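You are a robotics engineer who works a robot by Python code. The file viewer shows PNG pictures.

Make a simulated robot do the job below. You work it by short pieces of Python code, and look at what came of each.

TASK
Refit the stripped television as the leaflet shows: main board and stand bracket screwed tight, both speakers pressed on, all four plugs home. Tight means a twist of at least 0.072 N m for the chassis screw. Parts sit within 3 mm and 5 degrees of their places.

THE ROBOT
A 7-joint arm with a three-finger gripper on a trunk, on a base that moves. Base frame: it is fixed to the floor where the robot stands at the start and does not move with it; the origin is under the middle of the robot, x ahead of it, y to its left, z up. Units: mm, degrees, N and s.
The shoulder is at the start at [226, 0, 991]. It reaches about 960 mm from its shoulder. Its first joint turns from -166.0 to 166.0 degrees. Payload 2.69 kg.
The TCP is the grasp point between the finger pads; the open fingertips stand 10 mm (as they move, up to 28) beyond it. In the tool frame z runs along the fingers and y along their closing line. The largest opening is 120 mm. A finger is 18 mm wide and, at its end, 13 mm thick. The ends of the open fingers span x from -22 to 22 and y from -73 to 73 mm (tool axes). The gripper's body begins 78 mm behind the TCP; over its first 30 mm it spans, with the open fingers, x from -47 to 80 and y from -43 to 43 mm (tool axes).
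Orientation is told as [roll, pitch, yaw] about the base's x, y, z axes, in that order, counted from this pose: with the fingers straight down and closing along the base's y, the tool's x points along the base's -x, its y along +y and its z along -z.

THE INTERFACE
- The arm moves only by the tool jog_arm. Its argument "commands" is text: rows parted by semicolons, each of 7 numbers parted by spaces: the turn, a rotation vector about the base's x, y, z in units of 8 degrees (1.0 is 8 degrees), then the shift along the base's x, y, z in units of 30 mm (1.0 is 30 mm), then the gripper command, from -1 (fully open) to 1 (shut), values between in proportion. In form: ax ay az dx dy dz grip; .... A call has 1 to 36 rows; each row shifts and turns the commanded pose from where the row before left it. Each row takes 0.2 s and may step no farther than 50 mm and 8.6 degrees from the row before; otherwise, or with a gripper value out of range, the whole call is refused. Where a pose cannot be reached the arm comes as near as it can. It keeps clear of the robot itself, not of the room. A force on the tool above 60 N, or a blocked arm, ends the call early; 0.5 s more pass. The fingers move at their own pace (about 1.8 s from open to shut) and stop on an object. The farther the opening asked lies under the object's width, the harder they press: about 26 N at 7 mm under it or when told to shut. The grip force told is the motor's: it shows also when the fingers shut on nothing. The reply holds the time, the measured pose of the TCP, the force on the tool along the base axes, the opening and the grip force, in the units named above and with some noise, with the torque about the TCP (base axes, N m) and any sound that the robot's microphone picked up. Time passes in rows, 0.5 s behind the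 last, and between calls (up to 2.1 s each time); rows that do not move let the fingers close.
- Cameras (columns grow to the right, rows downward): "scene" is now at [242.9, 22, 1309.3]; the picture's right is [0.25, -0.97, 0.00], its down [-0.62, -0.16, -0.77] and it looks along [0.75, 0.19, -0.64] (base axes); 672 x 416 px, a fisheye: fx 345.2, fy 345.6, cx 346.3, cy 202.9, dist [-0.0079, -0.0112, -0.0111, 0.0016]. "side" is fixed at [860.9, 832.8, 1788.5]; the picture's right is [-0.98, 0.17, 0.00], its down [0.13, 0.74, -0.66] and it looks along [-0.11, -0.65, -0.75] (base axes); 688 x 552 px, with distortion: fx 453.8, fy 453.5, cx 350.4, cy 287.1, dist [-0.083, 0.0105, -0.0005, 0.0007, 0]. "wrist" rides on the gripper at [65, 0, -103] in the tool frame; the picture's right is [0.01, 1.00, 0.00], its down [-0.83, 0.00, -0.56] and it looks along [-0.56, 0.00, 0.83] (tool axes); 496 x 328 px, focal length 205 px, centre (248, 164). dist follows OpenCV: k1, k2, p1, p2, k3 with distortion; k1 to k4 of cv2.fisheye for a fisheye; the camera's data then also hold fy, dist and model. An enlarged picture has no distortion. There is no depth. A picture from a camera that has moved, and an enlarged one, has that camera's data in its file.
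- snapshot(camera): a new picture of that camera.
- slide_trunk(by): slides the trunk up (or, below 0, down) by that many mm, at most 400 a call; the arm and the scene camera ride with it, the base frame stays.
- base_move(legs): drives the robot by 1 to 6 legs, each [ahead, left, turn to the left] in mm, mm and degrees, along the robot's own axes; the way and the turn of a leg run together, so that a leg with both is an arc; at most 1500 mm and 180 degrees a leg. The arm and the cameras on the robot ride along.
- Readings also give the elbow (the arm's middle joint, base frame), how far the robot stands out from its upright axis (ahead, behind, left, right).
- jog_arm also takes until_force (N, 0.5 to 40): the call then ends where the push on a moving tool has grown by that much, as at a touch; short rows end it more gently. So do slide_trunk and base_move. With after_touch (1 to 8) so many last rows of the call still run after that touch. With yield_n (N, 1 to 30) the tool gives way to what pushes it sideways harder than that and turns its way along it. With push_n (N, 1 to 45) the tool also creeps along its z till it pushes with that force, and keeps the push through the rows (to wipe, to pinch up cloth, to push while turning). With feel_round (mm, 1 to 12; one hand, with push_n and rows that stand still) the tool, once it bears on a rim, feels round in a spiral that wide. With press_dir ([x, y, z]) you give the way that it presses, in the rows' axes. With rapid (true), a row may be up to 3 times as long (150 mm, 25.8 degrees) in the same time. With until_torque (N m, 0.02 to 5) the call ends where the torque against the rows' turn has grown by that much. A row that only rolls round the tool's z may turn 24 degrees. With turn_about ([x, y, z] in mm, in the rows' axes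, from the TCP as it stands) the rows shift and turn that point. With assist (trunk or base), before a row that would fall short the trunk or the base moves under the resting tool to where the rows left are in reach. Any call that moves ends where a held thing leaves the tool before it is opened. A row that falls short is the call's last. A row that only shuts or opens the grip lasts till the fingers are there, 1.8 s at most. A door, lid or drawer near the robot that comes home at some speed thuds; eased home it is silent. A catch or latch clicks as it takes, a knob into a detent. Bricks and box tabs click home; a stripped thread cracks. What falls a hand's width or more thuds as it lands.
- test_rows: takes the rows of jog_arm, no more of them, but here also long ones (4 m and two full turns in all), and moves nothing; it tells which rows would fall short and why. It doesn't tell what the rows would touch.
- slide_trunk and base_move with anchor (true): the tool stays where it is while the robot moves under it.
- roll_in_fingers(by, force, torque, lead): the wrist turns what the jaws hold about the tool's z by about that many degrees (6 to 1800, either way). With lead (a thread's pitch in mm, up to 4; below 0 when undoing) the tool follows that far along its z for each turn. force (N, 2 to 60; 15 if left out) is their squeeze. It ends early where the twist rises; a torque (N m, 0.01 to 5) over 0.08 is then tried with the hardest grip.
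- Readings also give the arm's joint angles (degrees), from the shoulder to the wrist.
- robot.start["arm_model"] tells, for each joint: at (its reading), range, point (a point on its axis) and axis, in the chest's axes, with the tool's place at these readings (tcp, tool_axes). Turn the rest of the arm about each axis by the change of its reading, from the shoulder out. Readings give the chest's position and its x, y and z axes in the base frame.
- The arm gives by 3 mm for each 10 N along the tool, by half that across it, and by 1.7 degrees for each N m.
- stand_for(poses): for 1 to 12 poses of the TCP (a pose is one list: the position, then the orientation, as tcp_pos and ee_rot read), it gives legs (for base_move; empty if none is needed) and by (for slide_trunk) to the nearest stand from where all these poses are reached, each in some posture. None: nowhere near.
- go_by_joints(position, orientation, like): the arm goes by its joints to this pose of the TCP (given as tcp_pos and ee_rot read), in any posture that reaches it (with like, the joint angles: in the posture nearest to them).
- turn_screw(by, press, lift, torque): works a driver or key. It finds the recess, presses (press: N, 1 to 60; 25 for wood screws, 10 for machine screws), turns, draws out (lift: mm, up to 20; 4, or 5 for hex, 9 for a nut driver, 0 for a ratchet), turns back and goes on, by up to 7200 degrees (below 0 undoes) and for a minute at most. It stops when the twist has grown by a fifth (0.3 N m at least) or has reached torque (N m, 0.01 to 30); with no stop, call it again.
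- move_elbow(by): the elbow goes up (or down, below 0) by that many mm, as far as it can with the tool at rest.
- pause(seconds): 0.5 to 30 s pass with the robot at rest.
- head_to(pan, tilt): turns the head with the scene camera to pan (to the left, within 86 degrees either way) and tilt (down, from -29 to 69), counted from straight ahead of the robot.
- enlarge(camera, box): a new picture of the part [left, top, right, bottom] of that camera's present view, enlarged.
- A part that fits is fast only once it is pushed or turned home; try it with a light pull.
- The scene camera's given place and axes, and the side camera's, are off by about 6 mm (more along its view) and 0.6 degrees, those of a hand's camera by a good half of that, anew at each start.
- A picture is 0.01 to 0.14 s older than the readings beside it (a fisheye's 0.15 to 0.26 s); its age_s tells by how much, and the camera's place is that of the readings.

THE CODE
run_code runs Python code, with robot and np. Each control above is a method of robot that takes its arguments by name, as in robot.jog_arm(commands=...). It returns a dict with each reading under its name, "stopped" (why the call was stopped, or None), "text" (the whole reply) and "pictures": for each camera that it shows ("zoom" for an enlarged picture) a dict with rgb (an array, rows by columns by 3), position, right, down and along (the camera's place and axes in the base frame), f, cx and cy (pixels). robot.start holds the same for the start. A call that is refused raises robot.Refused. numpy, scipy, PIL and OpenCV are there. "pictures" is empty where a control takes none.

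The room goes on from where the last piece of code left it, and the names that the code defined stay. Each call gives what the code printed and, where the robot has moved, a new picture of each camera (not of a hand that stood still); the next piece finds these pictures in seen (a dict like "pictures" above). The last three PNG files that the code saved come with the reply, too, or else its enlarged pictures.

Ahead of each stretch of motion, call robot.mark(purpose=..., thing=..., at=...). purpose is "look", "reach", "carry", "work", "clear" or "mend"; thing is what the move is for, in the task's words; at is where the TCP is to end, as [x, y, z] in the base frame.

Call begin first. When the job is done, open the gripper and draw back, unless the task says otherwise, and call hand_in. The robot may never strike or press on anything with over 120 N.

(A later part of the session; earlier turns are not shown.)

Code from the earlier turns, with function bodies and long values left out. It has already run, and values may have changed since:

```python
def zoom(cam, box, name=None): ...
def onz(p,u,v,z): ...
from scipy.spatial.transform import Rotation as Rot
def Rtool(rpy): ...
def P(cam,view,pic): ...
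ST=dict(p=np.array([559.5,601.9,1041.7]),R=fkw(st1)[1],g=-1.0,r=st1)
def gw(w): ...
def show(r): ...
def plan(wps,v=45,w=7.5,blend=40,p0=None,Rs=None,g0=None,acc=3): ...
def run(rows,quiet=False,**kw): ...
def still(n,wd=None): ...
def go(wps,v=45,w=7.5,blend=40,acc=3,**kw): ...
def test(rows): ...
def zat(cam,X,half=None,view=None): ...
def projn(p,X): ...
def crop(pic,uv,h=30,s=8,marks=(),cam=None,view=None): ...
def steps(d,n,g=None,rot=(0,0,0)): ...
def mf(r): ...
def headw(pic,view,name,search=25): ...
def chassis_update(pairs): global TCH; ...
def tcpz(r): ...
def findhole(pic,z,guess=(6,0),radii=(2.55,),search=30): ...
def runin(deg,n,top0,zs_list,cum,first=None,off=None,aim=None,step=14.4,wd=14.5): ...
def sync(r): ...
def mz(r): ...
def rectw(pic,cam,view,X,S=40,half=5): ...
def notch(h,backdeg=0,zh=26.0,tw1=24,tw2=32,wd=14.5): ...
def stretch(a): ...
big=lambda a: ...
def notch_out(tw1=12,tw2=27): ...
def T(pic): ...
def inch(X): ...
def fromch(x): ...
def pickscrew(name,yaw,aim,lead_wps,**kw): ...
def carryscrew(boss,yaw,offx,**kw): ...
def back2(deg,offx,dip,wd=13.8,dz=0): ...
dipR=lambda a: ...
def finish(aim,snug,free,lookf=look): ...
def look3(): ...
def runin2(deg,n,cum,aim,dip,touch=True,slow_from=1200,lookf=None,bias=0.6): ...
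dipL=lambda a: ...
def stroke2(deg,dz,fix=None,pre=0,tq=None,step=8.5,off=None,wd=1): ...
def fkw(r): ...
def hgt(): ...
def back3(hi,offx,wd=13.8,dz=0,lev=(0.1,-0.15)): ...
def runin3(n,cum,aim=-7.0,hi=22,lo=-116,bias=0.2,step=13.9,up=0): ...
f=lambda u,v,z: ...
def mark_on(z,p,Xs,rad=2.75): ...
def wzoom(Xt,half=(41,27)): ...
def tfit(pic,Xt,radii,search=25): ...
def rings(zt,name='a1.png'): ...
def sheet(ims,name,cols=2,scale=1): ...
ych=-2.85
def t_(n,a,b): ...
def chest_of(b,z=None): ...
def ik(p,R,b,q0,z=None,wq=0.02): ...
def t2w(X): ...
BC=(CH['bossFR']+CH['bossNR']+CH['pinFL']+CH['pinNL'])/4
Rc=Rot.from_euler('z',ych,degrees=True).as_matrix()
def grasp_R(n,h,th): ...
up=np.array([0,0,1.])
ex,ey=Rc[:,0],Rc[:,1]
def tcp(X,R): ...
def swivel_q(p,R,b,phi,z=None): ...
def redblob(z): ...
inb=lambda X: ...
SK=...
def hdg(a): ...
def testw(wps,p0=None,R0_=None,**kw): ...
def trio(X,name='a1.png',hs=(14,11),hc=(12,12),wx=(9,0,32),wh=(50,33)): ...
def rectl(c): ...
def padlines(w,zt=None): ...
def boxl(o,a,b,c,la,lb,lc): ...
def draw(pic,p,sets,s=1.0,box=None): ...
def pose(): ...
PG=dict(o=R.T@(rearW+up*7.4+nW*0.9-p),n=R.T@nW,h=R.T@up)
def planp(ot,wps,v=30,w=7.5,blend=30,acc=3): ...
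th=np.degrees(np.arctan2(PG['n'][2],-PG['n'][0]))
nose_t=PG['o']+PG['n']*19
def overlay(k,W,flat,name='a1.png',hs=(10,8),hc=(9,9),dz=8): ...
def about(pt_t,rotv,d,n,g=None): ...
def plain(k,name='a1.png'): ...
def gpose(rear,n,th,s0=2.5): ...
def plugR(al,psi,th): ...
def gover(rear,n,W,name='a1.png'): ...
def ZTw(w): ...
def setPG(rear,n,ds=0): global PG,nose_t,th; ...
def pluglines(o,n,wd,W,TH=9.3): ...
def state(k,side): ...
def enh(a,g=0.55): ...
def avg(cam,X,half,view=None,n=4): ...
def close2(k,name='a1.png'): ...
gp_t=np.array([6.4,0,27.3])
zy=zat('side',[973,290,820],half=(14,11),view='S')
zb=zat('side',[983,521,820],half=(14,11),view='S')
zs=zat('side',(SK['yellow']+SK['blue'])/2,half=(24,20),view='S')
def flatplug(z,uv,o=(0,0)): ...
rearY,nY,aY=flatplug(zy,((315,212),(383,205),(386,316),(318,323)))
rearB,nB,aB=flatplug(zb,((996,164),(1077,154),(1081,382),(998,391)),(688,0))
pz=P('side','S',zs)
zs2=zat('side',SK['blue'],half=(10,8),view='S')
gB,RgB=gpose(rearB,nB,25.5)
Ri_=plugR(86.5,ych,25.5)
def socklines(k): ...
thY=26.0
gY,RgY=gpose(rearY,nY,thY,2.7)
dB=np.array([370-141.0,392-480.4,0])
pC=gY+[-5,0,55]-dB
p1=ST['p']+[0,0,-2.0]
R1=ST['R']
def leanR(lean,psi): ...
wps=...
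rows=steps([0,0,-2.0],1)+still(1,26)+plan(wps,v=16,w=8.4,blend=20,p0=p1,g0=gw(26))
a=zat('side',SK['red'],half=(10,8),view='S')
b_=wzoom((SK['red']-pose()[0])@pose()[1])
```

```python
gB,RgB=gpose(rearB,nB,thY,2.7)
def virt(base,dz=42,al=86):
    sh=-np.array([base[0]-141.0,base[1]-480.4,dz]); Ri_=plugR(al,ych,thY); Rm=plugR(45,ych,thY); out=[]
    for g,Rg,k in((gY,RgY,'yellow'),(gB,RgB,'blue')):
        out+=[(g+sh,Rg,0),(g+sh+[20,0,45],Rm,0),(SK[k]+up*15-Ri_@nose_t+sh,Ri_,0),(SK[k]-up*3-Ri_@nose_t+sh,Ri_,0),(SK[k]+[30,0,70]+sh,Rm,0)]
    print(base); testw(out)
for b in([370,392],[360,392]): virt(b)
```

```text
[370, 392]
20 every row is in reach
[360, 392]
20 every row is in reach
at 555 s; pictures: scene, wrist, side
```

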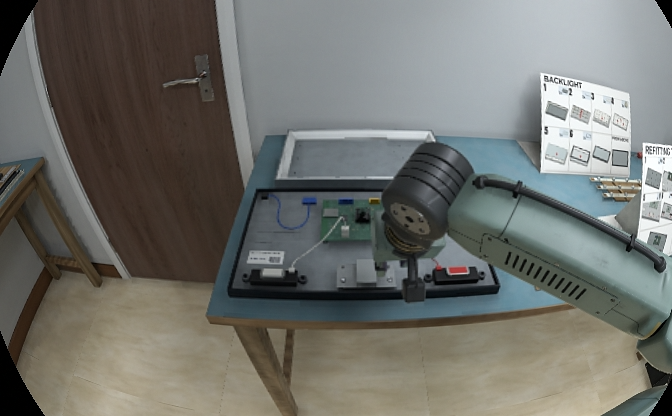

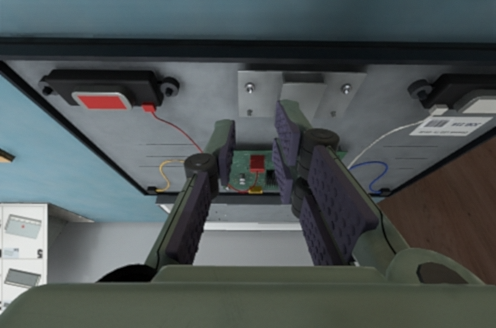

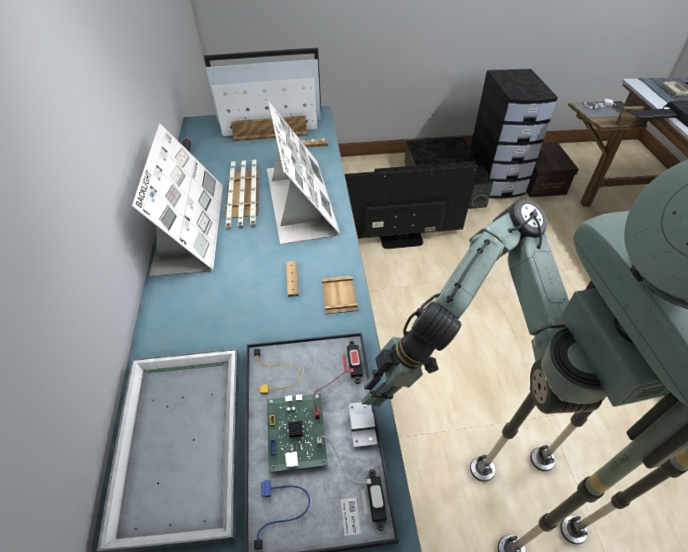

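```python
robot.mark(purpose='reach',thing='yellow plug',at=[float(x) for x in gY])
r=robot.slide_trunk(by=42); sync(r); show(r); print(r['trunk travel left (down, up)'],r['chest position'])
r=robot.base_move(legs=[[221,-89,0]]); sync(r); show(r); print(r['robot x, y, heading'],r['chest position'])
if not r['stopped']:
    r=robot.head_to(pan=0,tilt=52); sync(r)
    r=go([(gY+up*30-nY*3,RgY,None),(gY+up*13-nY*1,RgY,None)],v=16,blend=15)
    za,sa,wa=gover(rearY,nY,21.2)
```

```text
t 555.7 tcp [729.1, 378.1, 948.9] [0.0, -26.4, -2.1] fk [728.86 378.41 949.75] [  0.15 -26.42  -2.17] cmd [728.92 378.33 949.53] [  0.08 -26.41  -2.13] 
  F [0.4, -0.4, 0.4] T [-0.03, -0.04, 0.01] w 26.3 gf 0.1 q [97.8, 107.9, -69.6, 141.1, 96.3, -71.1, 52.3] elbow [349.7, 142.4, 1159.0] stop: None
[-610.0, 3.0] [264.5, 482.3, 1033.3]
t 557.7 tcp [949.8, 288.7, 949.2] [0.1, -26.6, -2.4] fk [949.61 289.38 949.9 ] [  0.16 -26.4   -2.35] cmd [949.66 289.21 949.72] [  0.13 -26.5   -2.37] 
  F [0.0, 0.9, 0.4] T [0.0, -0.01, -0.01] w 26.3 gf 0.1 q [97.8, 107.9, -69.6, 141.1, 96.3, -71.1, 52.3] elbow [571.7, 54.2, 1156.6] stop: None
[360.3, 394.4, 0.0] [485.6, 394.7, 1033.6]
t 560.8 tcp [963.0, 289.0, 862.6] [0.1, -25.9, -2.3] fk [964.24 288.08 863.27] [  0.19 -25.89  -2.32] cmd [962.83 289.32 863.92] [  0.   -26.    -2.03] 
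  F [-0.6, 0.0, 0.3] T [-0.03, 0.04, 0.0] w 26.3 gf 0.1 q [93.3, 103.8, -85.7, 143.0, 79.9, -66.3, 57.9] elbow [601.1, 43.6, 1119.7] stop: None
  >> joints allow a turn about the tool's z of: [120.0, -100.0]
rear corner z 827.2654169759747 thumb corner s,lat,h 2.827467114815586 -0.8794763743171486 17.882478671641934 roll 0.13200843992204495
at 561 s; pictures: scene, wrist, side, a1.png
```

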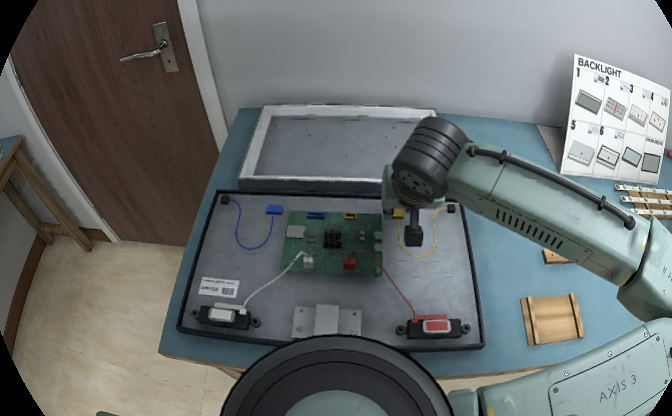

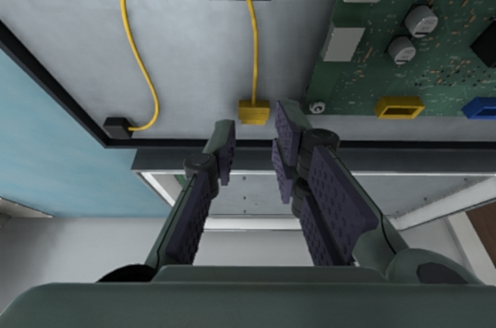

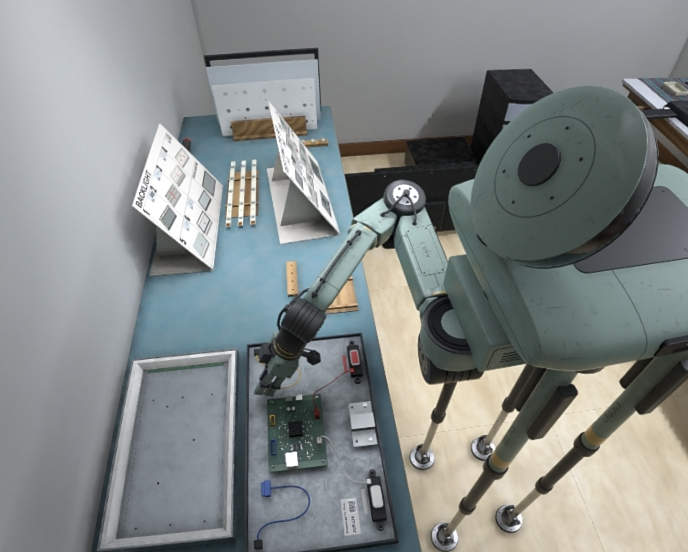

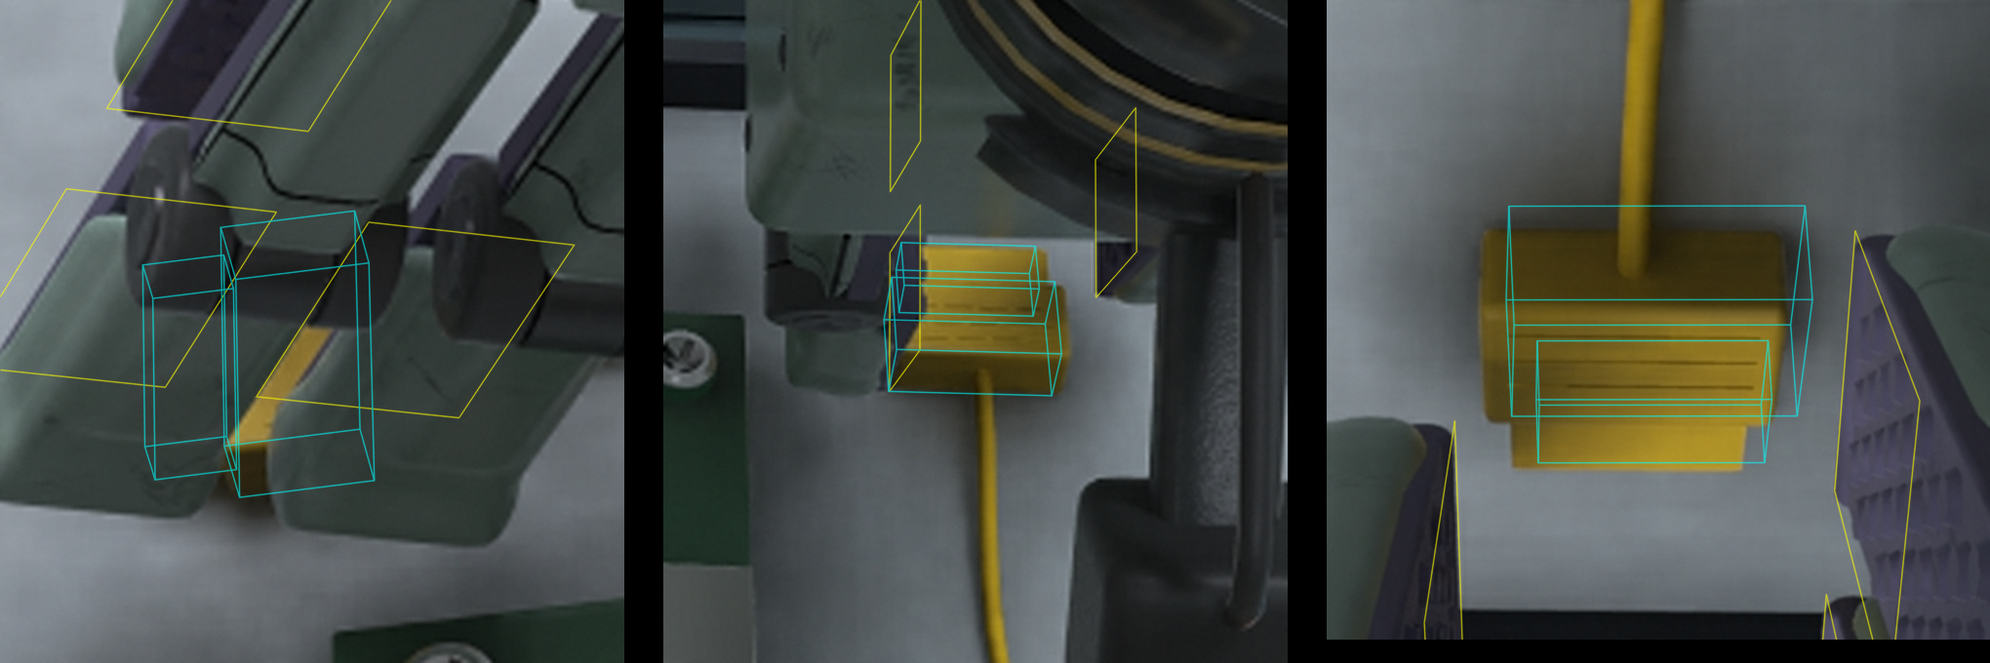

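```python
r=run(plan([(ST['p']+nY*1.2+[0,-0.9,-10.3],None,None)],v=4),quiet=True)
r=run(steps([0,0,-5],10),until_force=1.5)
p,R=pose(); zc=(p+R@[22,13,ZTw(26)])[2]; print(zc)
if r['stopped'] and zc<816.3:
    r=run(steps([0,0,-0.7],1,g=12)+still(1,12))
za,sa,wa=gover(rearY,nY,21.2)
```

```text
t 564.3 tcp [964.6, 288.1, 851.6] [0.1, -25.9, -2.3] fk [964.34 287.77 850.16] [  0.12 -25.87  -2.38] cmd [964.03 288.38 848.62] [  0.   -26.    -2.03] 
  F [-0.2, 0.2, -0.4] T [0.0, -0.01, 0.02] w 29.3 gf 0.0 q [92.9, 103.3, -88.3, 143.0, 77.3, -65.4, 58.6] elbow [606.3, 43.3, 1115.4] stop: stopped in row 8: the force on the tool changed by as much as was asked; the commanded pose now lies on the row's line, as far along as the tool got
  >> joints allow a turn about the tool's z of: [120.0, -90.0]
  >> stopped in row 8: the force on the tool changed by as much as was asked; the commanded pose now lies on the row's line, as far along as the tool got
814.7920953598888
t 565.2 tcp [964.6, 288.1, 851.4] [0.1, -26.0, -2.2] fk [964.5  288.4  850.52] [  0.12 -26.06  -2.31] cmd [964.41 287.85 849.82] [  0.11 -25.88  -2.34] 
  F [0.4, 0.2, 2.7] T [0.04, -0.03, -0.05] w 22.0 gf 23.0 q [92.9, 103.3, -88.3, 143.1, 77.1, -65.3, 58.7] elbow [606.3, 43.3, 1115.4] stop: None
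  >> joints allow a turn about the tool's z of: [120.0, -90.0]
rear corner z 815.1922533426231 thumb corner s,lat,h 3.444503842299931 -0.9103756209301449 5.858936780780709 roll 0.09919128662028305
at 565 s; pictures: scene, wrist, side, a1.png
```

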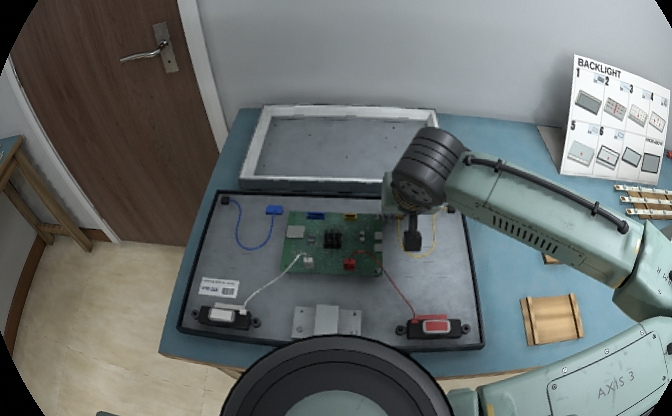

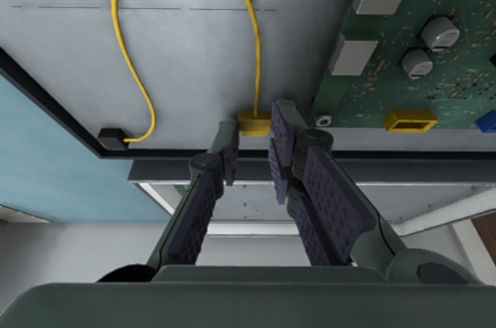

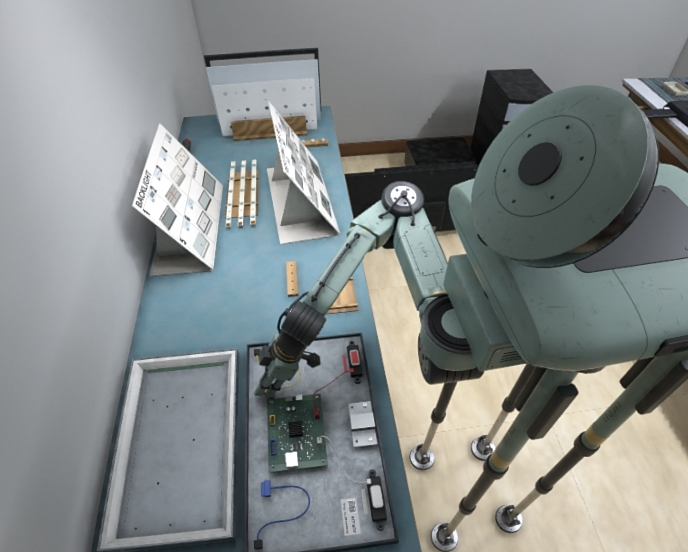

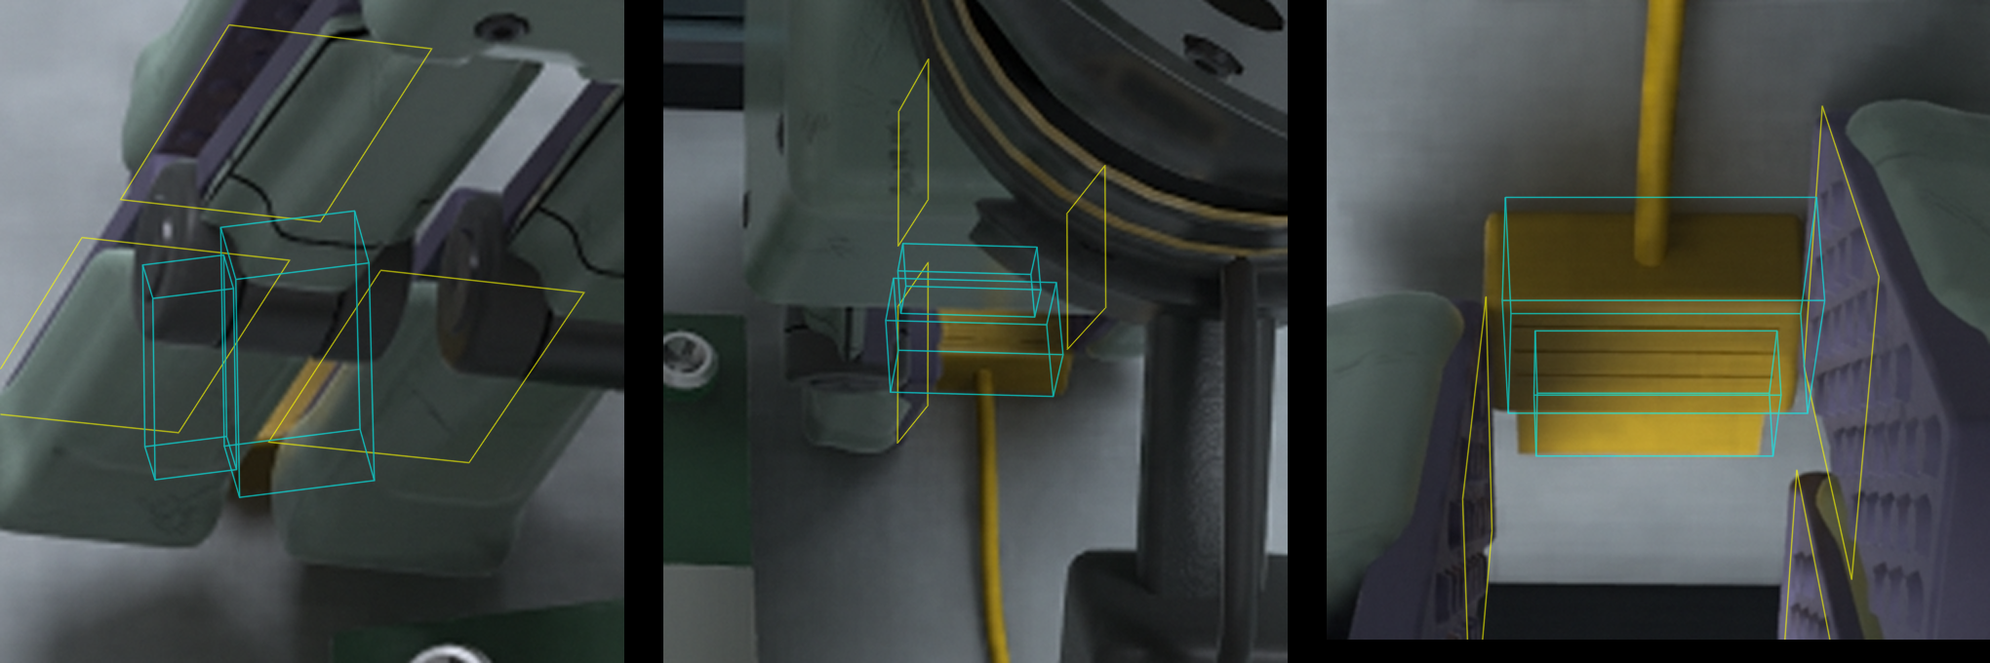

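```python
setPG(rearY,nY)
RiY=plugR(86,ych,th); oE=SK['yellow']+up*6-RiY@(nose_t-PG['o']); o0=ST['p']+ST['R']@PG['o']
wps=[(o0+[0,-1,26],plugR(6,aY,th),None),([965,325,872],plugR(45,ych,th),None),(oE+[0,-3,11],plugR(80,ych,th),None),(oE,RiY,None)]
rows=planp(PG['o'],wps,v=10,w=6,blend=15); test(rows)
robot.mark(purpose='carry',thing='yellow plug',at=[float(x) for x in SK['yellow']-up*7-RiY@nose_t])
r=run(rows)
za,sa,wa=overlay('yellow',21.2,True); state('yellow',1)
```

```text
{'o': array([12.59,  0.  , 28.39]), 'n': array([-0.9 ,  0.  ,  0.44]), 'h': array([-0.44,  0.  , -0.9 ])} 26.02949774627955
19 every row is in reach
t 569.5 tcp [989.3, 376.0, 865.0] [0.8, 59.9, -1.7] fk [988.17 376.42 864.95] [ 0.88 59.96 -1.69] cmd [989.03 375.52 864.66] [-0.   59.97 -2.85] 
  F [-0.3, 0.4, 0.4] T [0.02, -0.02, 0.02] w 22.0 gf 23.5 q [33.7, 108.5, -124.2, 76.8, 150.4, -115.1, 32.3] elbow [897.3, 229.0, 1126.2] stop: None
  >> joints allow a turn about the tool's z of: [150.0, -200.0]
nose [-0.51  0.71  6.28] thumb corner [-0.46  0.6  21.48] pad edge over board edge 7.964701229186128 lean 59.93323770038515 body low [1079.  372.  863.]
at 569 s; pictures: scene, wrist, side, a1.png
```

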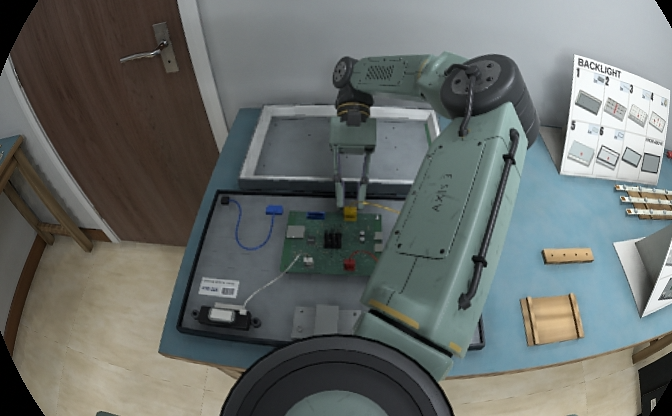

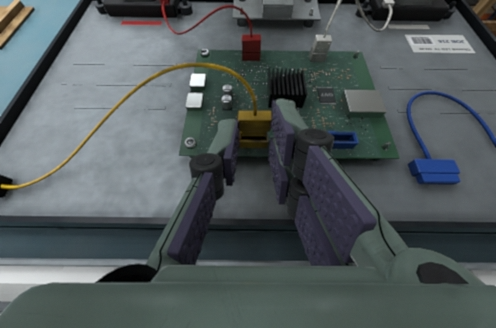

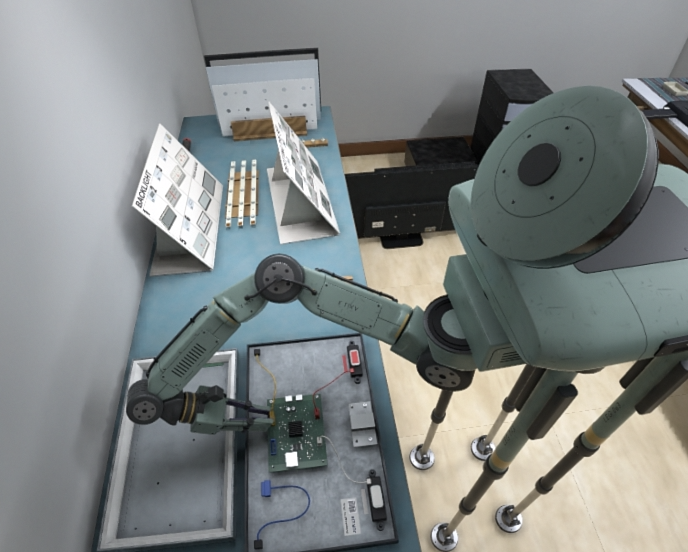

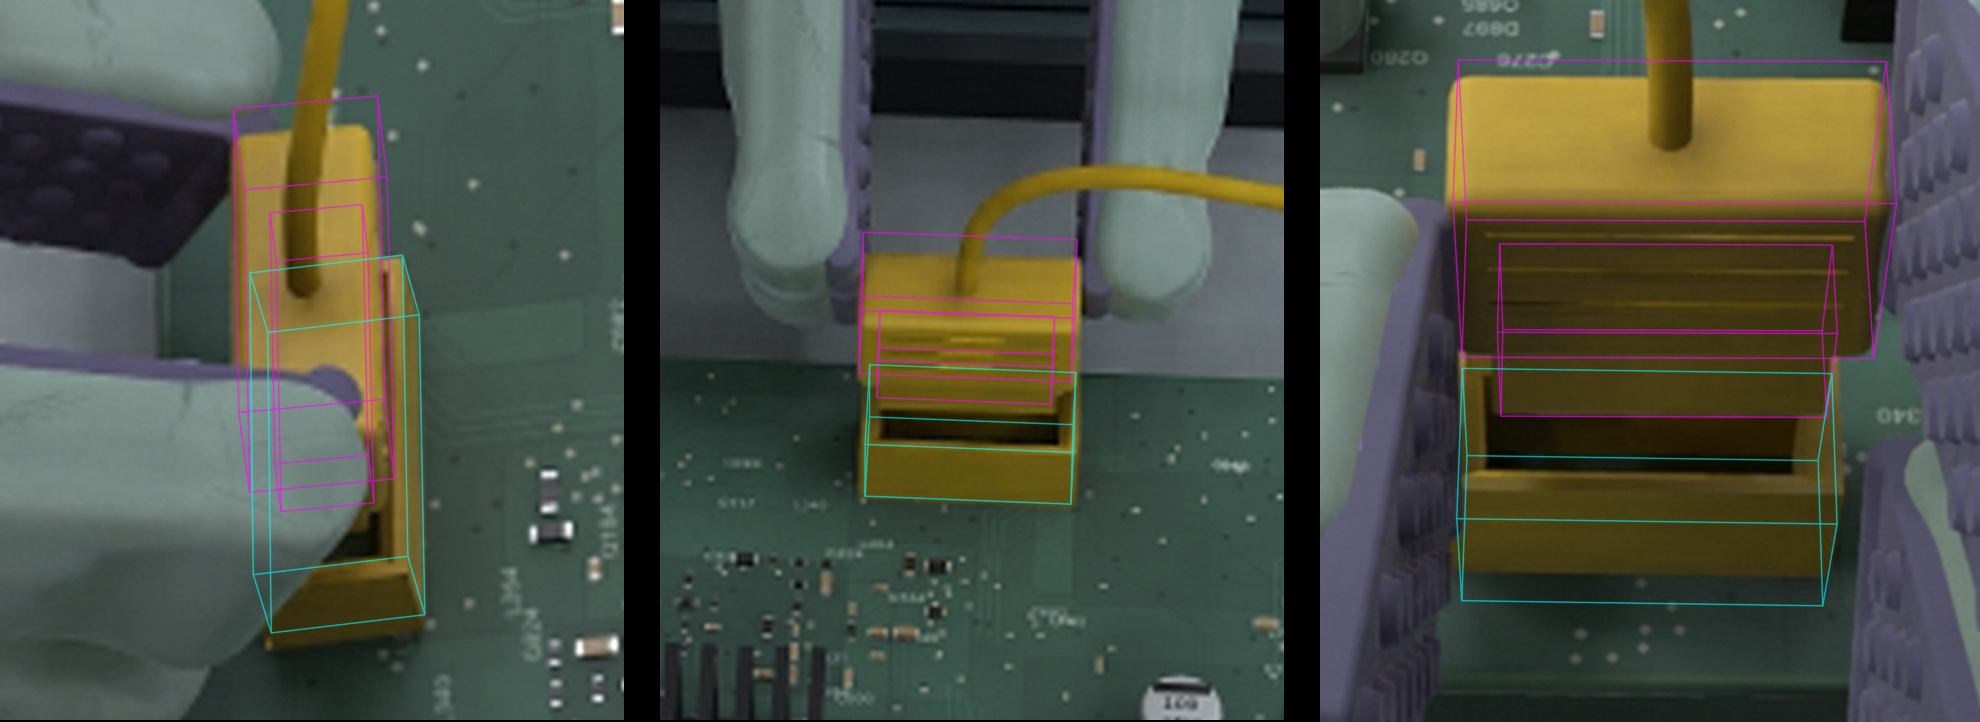

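```python
SK['yellow']=SK['yellow']+ey*0.4
def socklines(k):
    W=dict(white=14.1,red=17.9,yellow=22,blue=32)[k]; return np.array(boxl(SK[k],-up,ey,ex,(0,9.1),W,10.1))
robot.mark(purpose='work',thing='yellow plug',at=[float(x) for x in SK['yellow']-up*7-RiY@nose_t])
r=run(steps([0.2,-0.8,-1.5],1)+steps([0,0,-10],8),until_force=5)
state('yellow',1); za,sa,wa=overlay('yellow',21.6,True)
```

```text
t 571.5 tcp [988.1, 374.6, 860.0] [0.9, 60.1, -1.7] fk [988.38 374.54 859.92] [ 0.66 60.08 -1.94] cmd [989.23 374.72 853.16] [-0.   59.97 -2.85] 
  F [-0.5, -0.1, 0.2] T [0.0, 0.04, 0.02] w 22.0 gf 23.1 q [33.8, 107.8, -124.2, 76.5, 149.8, -115.1, 32.3] elbow [896.8, 226.2, 1122.0] stop: stopped in row 8: the force on the tool changed by as much as was asked; the commanded pose now lies on the row's line, as far along as the tool got
  >> joints allow a turn about the tool's z of: [150.0, -200.0]
  >> stopped in row 8: the force on the tool changed by as much as was asked; the commanded pose now lies on the row's line, as far along as the tool got
nose [-0.81 -1.39  1.35] thumb corner [-0.71 -1.5  16.54] pad edge over board edge 2.62811105750273 lean 60.09469171145268 body low [1079.  371.  858.]
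at 571 s; pictures: scene, wrist, side, a1.png
```

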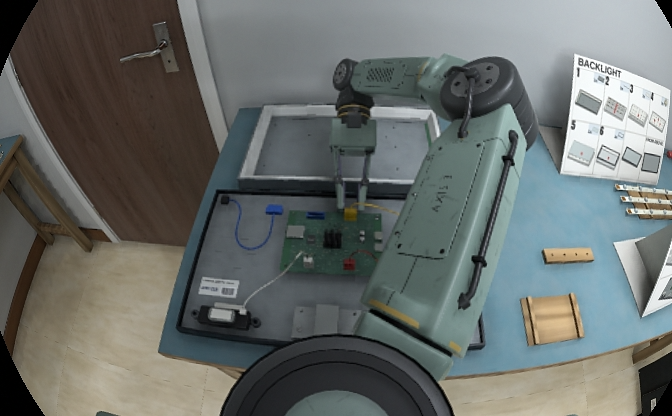

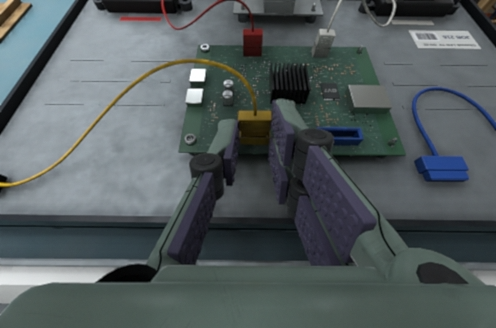

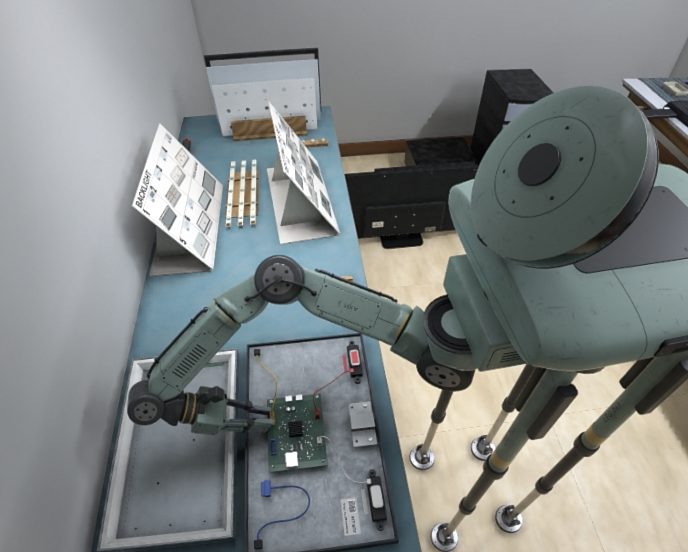

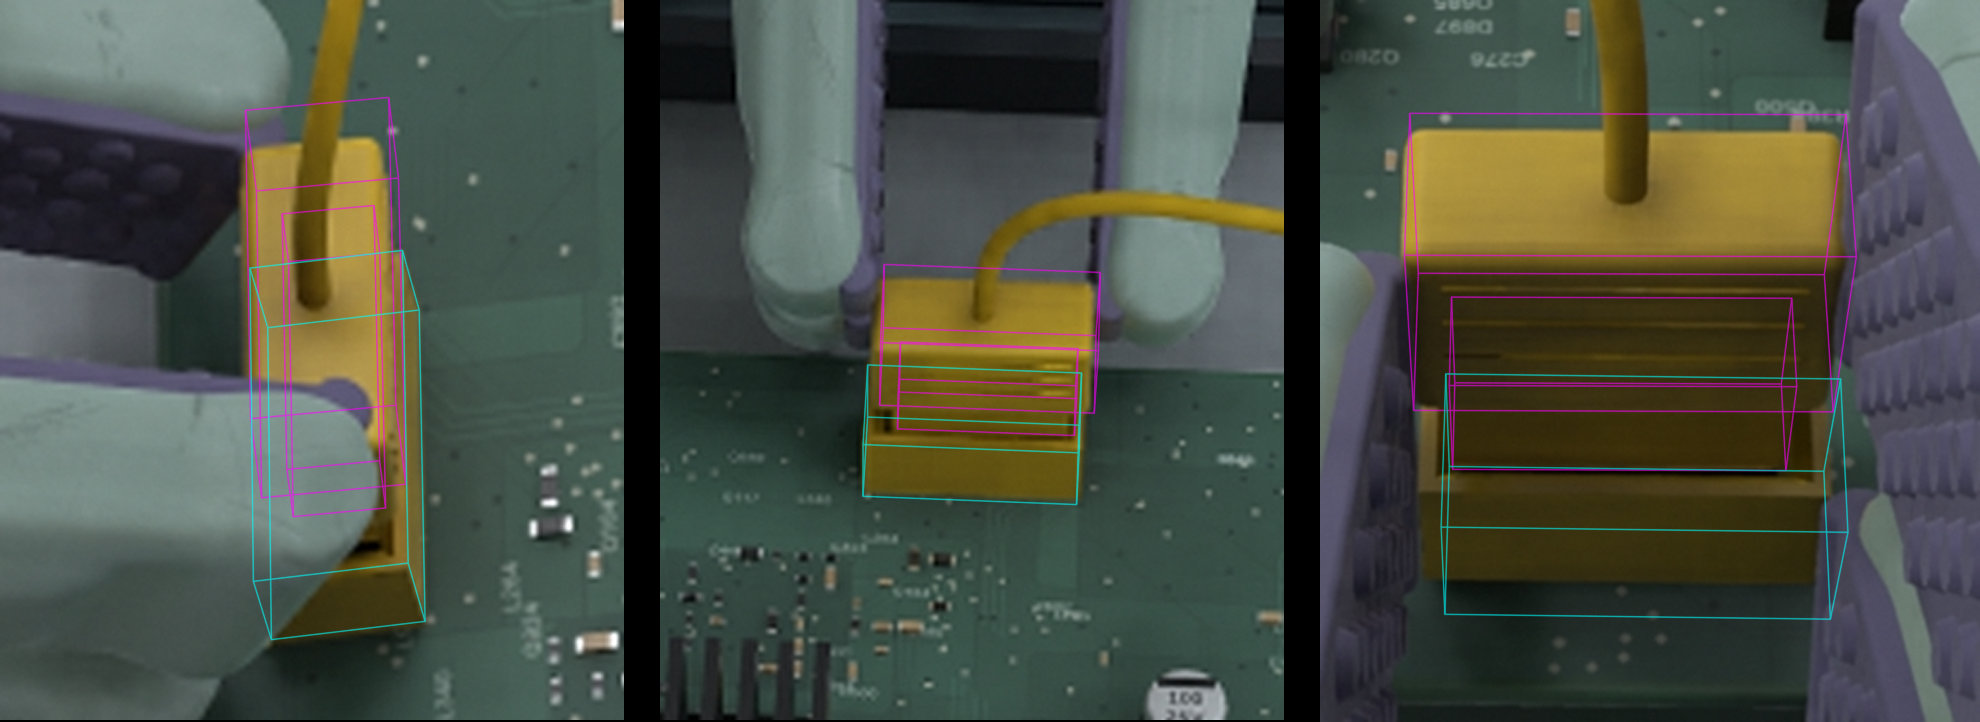

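```python
r=run(steps([0.2,0.4,-0.5],1)+steps([0,0,-5],6)+still(3))
state('yellow',1); za,sa,wa=overlay('yellow',21.6,True)
```

```text
t 573.5 tcp [988.5, 375.8, 858.1] [1.1, 60.6, -1.5] fk [988.51 375.13 857.32] [ 0.96 60.62 -1.61] cmd [988.51 374.95 854.44] [ 0.78 60.09 -1.82] 
  F [-0.4, -0.2, 8.3] T [-0.01, 0.28, -0.01] w 22.0 gf 23.6 q [33.5, 107.1, -124.3, 75.9, 149.7, -115.5, 32.2] elbow [895.1, 225.9, 1119.7] stop: None
  >> mean force: [-0.36, -0.02, 8.27]
  >> joints allow a turn about the tool's z of: [150.0, -200.0]
nose [-0.79 -0.6  -0.78] thumb corner [-0.56 -0.74 14.42] pad edge over board edge 0.21226753143320742 lean 60.6141652788632 body low [1079.  371.  855.]
at 574 s; pictures: scene, wrist, side, a1.png
```

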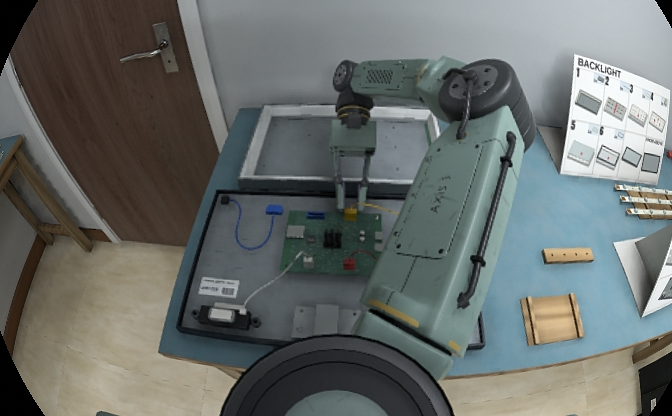

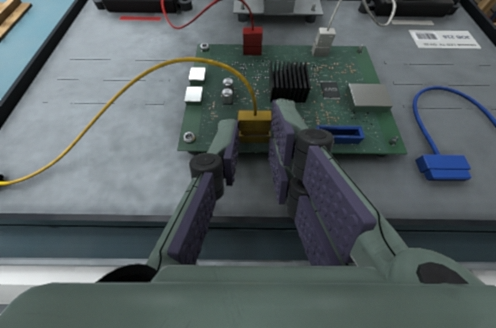

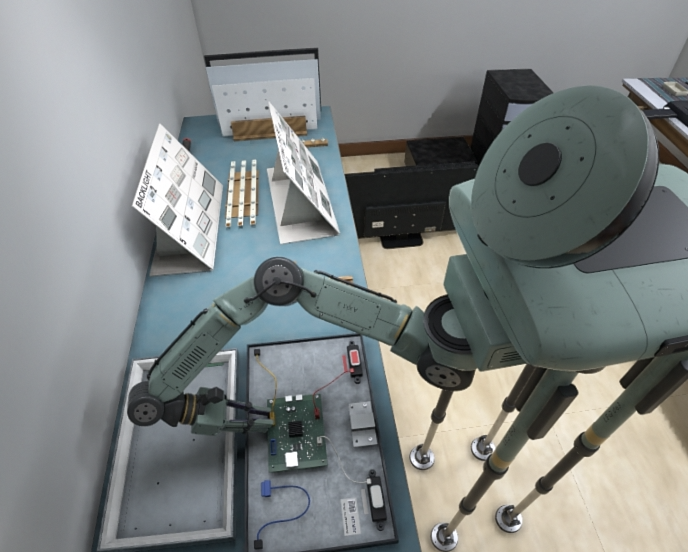

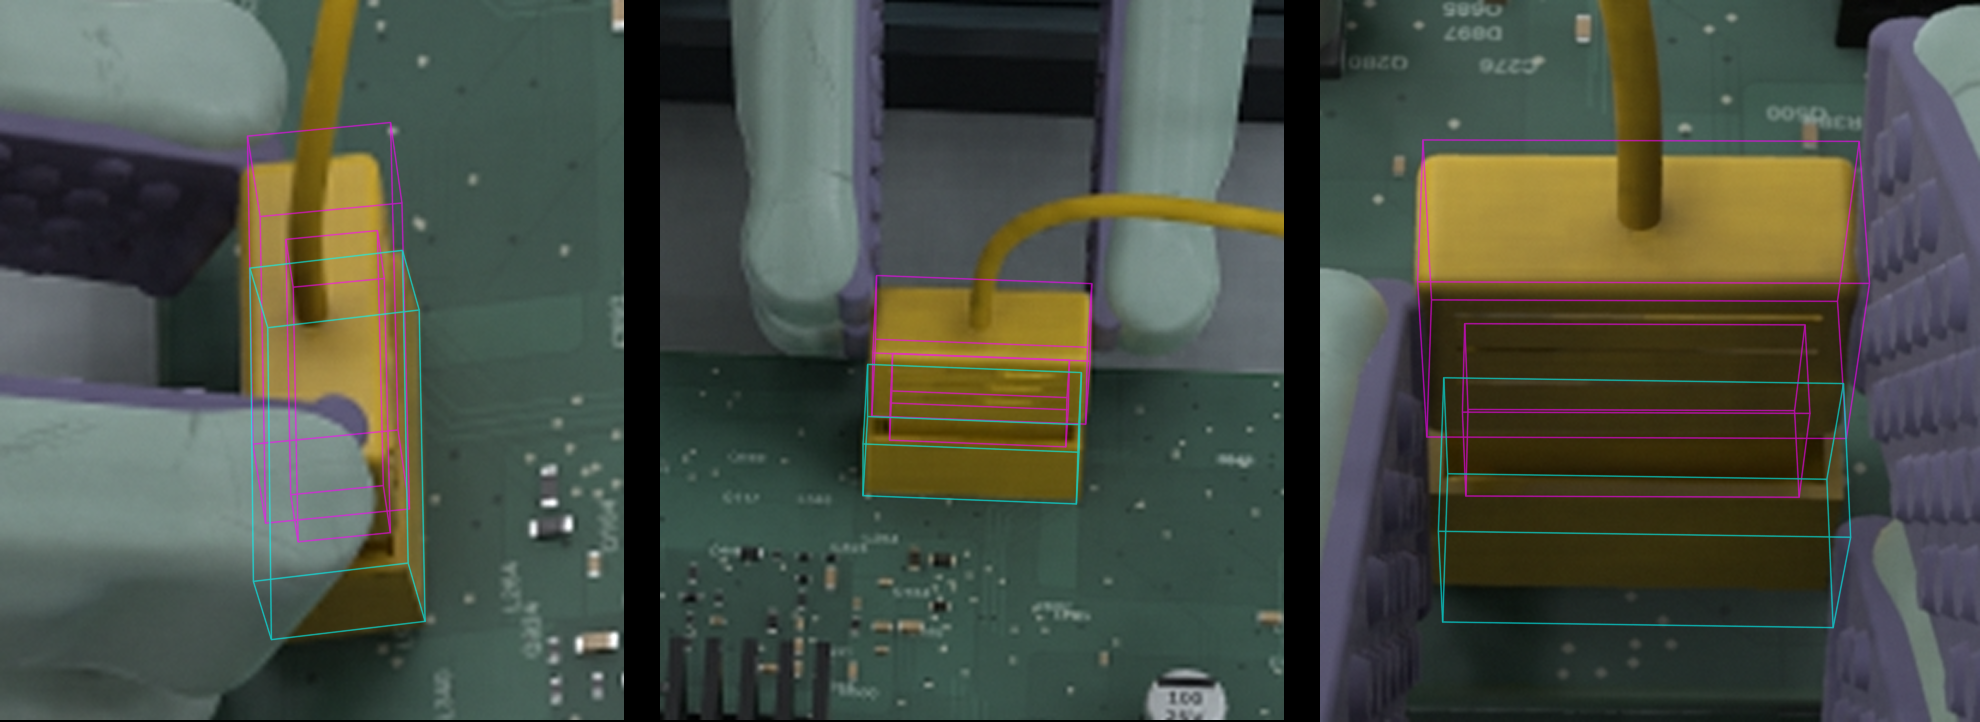

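```python
r=run(about(gp_t,-ey*5.5,[0.7,0,-3.8],7)+still(3)); state('yellow',1)
if 'snap' in r['text']:
    r=run(steps([0,0,(mf(r)[2]+3.5)*0.44],4)+still(3)); state('yellow',1)
_=plain('yellow')
```

```text
t 575.6 tcp [989.7, 375.7, 856.3] [0.2, 55.0, -2.6] fk [988.55 375.31 856.46] [ 0.17 55.07 -2.45] cmd [988.31 375.   853.17] [ 0.61 54.59 -1.97] 
  F [-0.9, -0.3, 9.1] T [0.03, 0.3, 0.01] w 22.0 gf 23.5 q [36.8, 107.5, -119.5, 79.8, 145.7, -111.9, 35.0] elbow [882.9, 209.2, 1124.8] stop: None
  >> mean force: [-0.39, 0.52, 7.99]
  >> joints allow a turn about the tool's z of: [150.0, -210.0]
  >> heard: snap
nose [ 1.82 -0.62 -4.72] thumb corner [ 0.59 -0.59 10.43] pad edge over board edge 2.3902643635982077 lean 55.03442640512102 body low [1080.  371.  863.]
t 577.1 tcp [989.3, 376.7, 857.9] [0.1, 54.2, -2.6] fk [988.35 375.58 856.91] [ 0.1  54.24 -2.62] cmd [988.31 375.   858.23] [ 0.61 54.59 -1.97] 
  F [-0.3, 0.3, -5.6] T [-0.03, -0.2, -0.01] w 22.0 gf 23.5 q [37.3, 108.0, -119.1, 80.7, 145.5, -111.1, 35.3] elbow [883.7, 209.3, 1125.7] stop: None
  >> mean force: [-0.41, -0.09, -5.88]
  >> joints allow a turn about the tool's z of: [150.0, -210.0]
nose [ 1.91 -0.17 -4.31] thumb corner [ 0.46 -0.12 10.82] pad edge over board edge 3.0820333471503805 lean 54.2182643957137 body low [1079.  372.  865.]
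at 577 s; pictures: scene, wrist, side, a1.png
```

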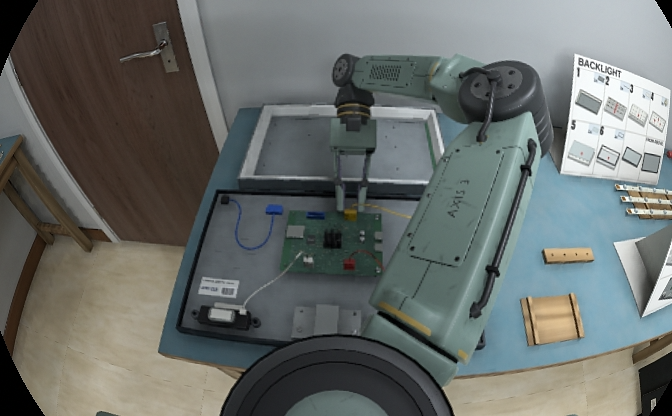

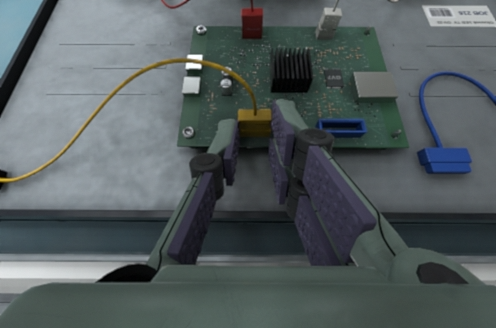

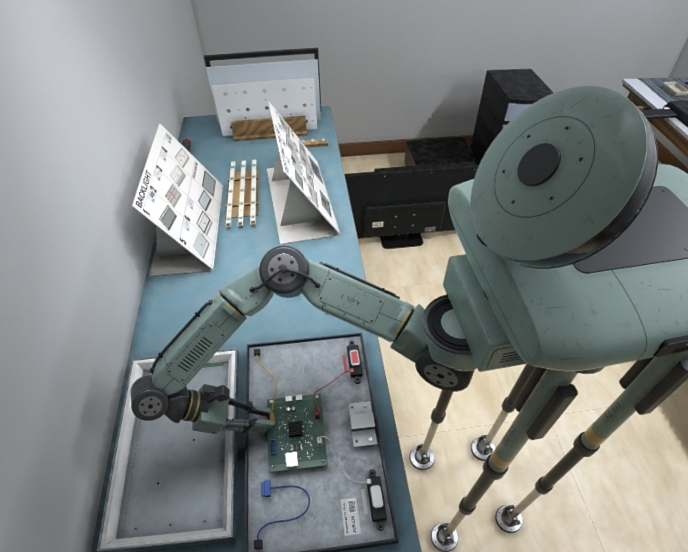

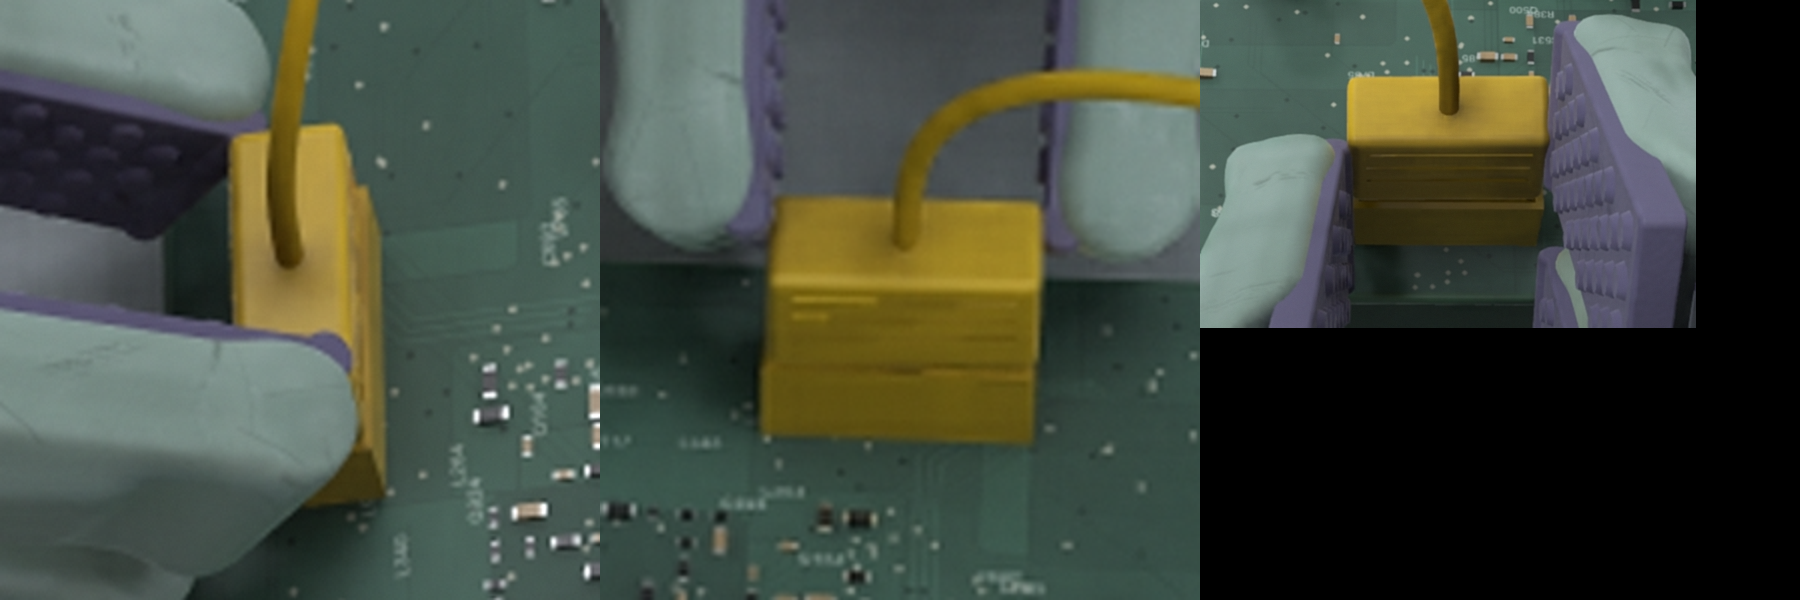

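```python
gB,RgB=gpose(rearB,nB,thY,3.2); gB=gB+np.cross(up,nB)*0.3
p1=ST['p']+[0,0,-2.0]; R1=ST['R']; pD=p1-R1[:,2]*24+[0,0,14]
wps=[(pD,plugR(74,ych,thY),36),([1000,450,915],plugR(38,ych,thY),36),(gB+up*38+nB*2,RgB,36),(gB+up*13,RgB,36)]
rows=steps([0,0,-2.0],1)+still(1,36)+plan(wps,v=16,w=7,blend=20,p0=p1,g0=gw(36)); test(rows)
robot.mark(purpose='clear',thing='yellow plug',at=[float(x) for x in pD])
r=run(rows[:2],quiet=True)
robot.mark(purpose='reach',thing='blue plug',at=[float(x) for x in gB])
r=run(rows[2:])
za,sa,wa=gover(rearB,nB,31.6)
wb=zoom('wrist',[180,70,330,169]); p,R=pose()
bl=np.array([[BC*[1,1,0]+Rc@np.array([x,y,0])+[0,0,827.7] for x,y in l] for l in(((0,85),(62.3,85)),((62.3,85),(62.3,40)))])
sheet([draw(wb,T(wb),[((bl-p)@R,(255,0,255))],2)],'a2.png',cols=1)
```

```text
19 every row is in reach
t 581.6 tcp [975.0, 521.4, 863.8] [0.1, -25.9, -2.7] fk [975.66 521.35 864.04] [  0.11 -26.02  -2.7 ] cmd [975.01 521.67 863.92] [ -0.   -26.    -2.62] 
  F [-0.1, 0.7, 0.2] T [-0.01, 0.01, -0.01] w 35.9 gf 0.0 q [46.2, 106.6, -88.0, 139.0, 76.3, -81.9, 99.1] elbow [848.3, 170.4, 1136.0] stop: None
  >> joints allow a turn about the tool's z of: [80.0, -270.0]
rear corner z 827.8379413506065 thumb corner s,lat,h 3.9141789762386483 0.06294650440897799 18.468696268129634 roll 0.09603039893734659
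at 582 s; pictures: scene, wrist, side, a1.png, a2.png
```

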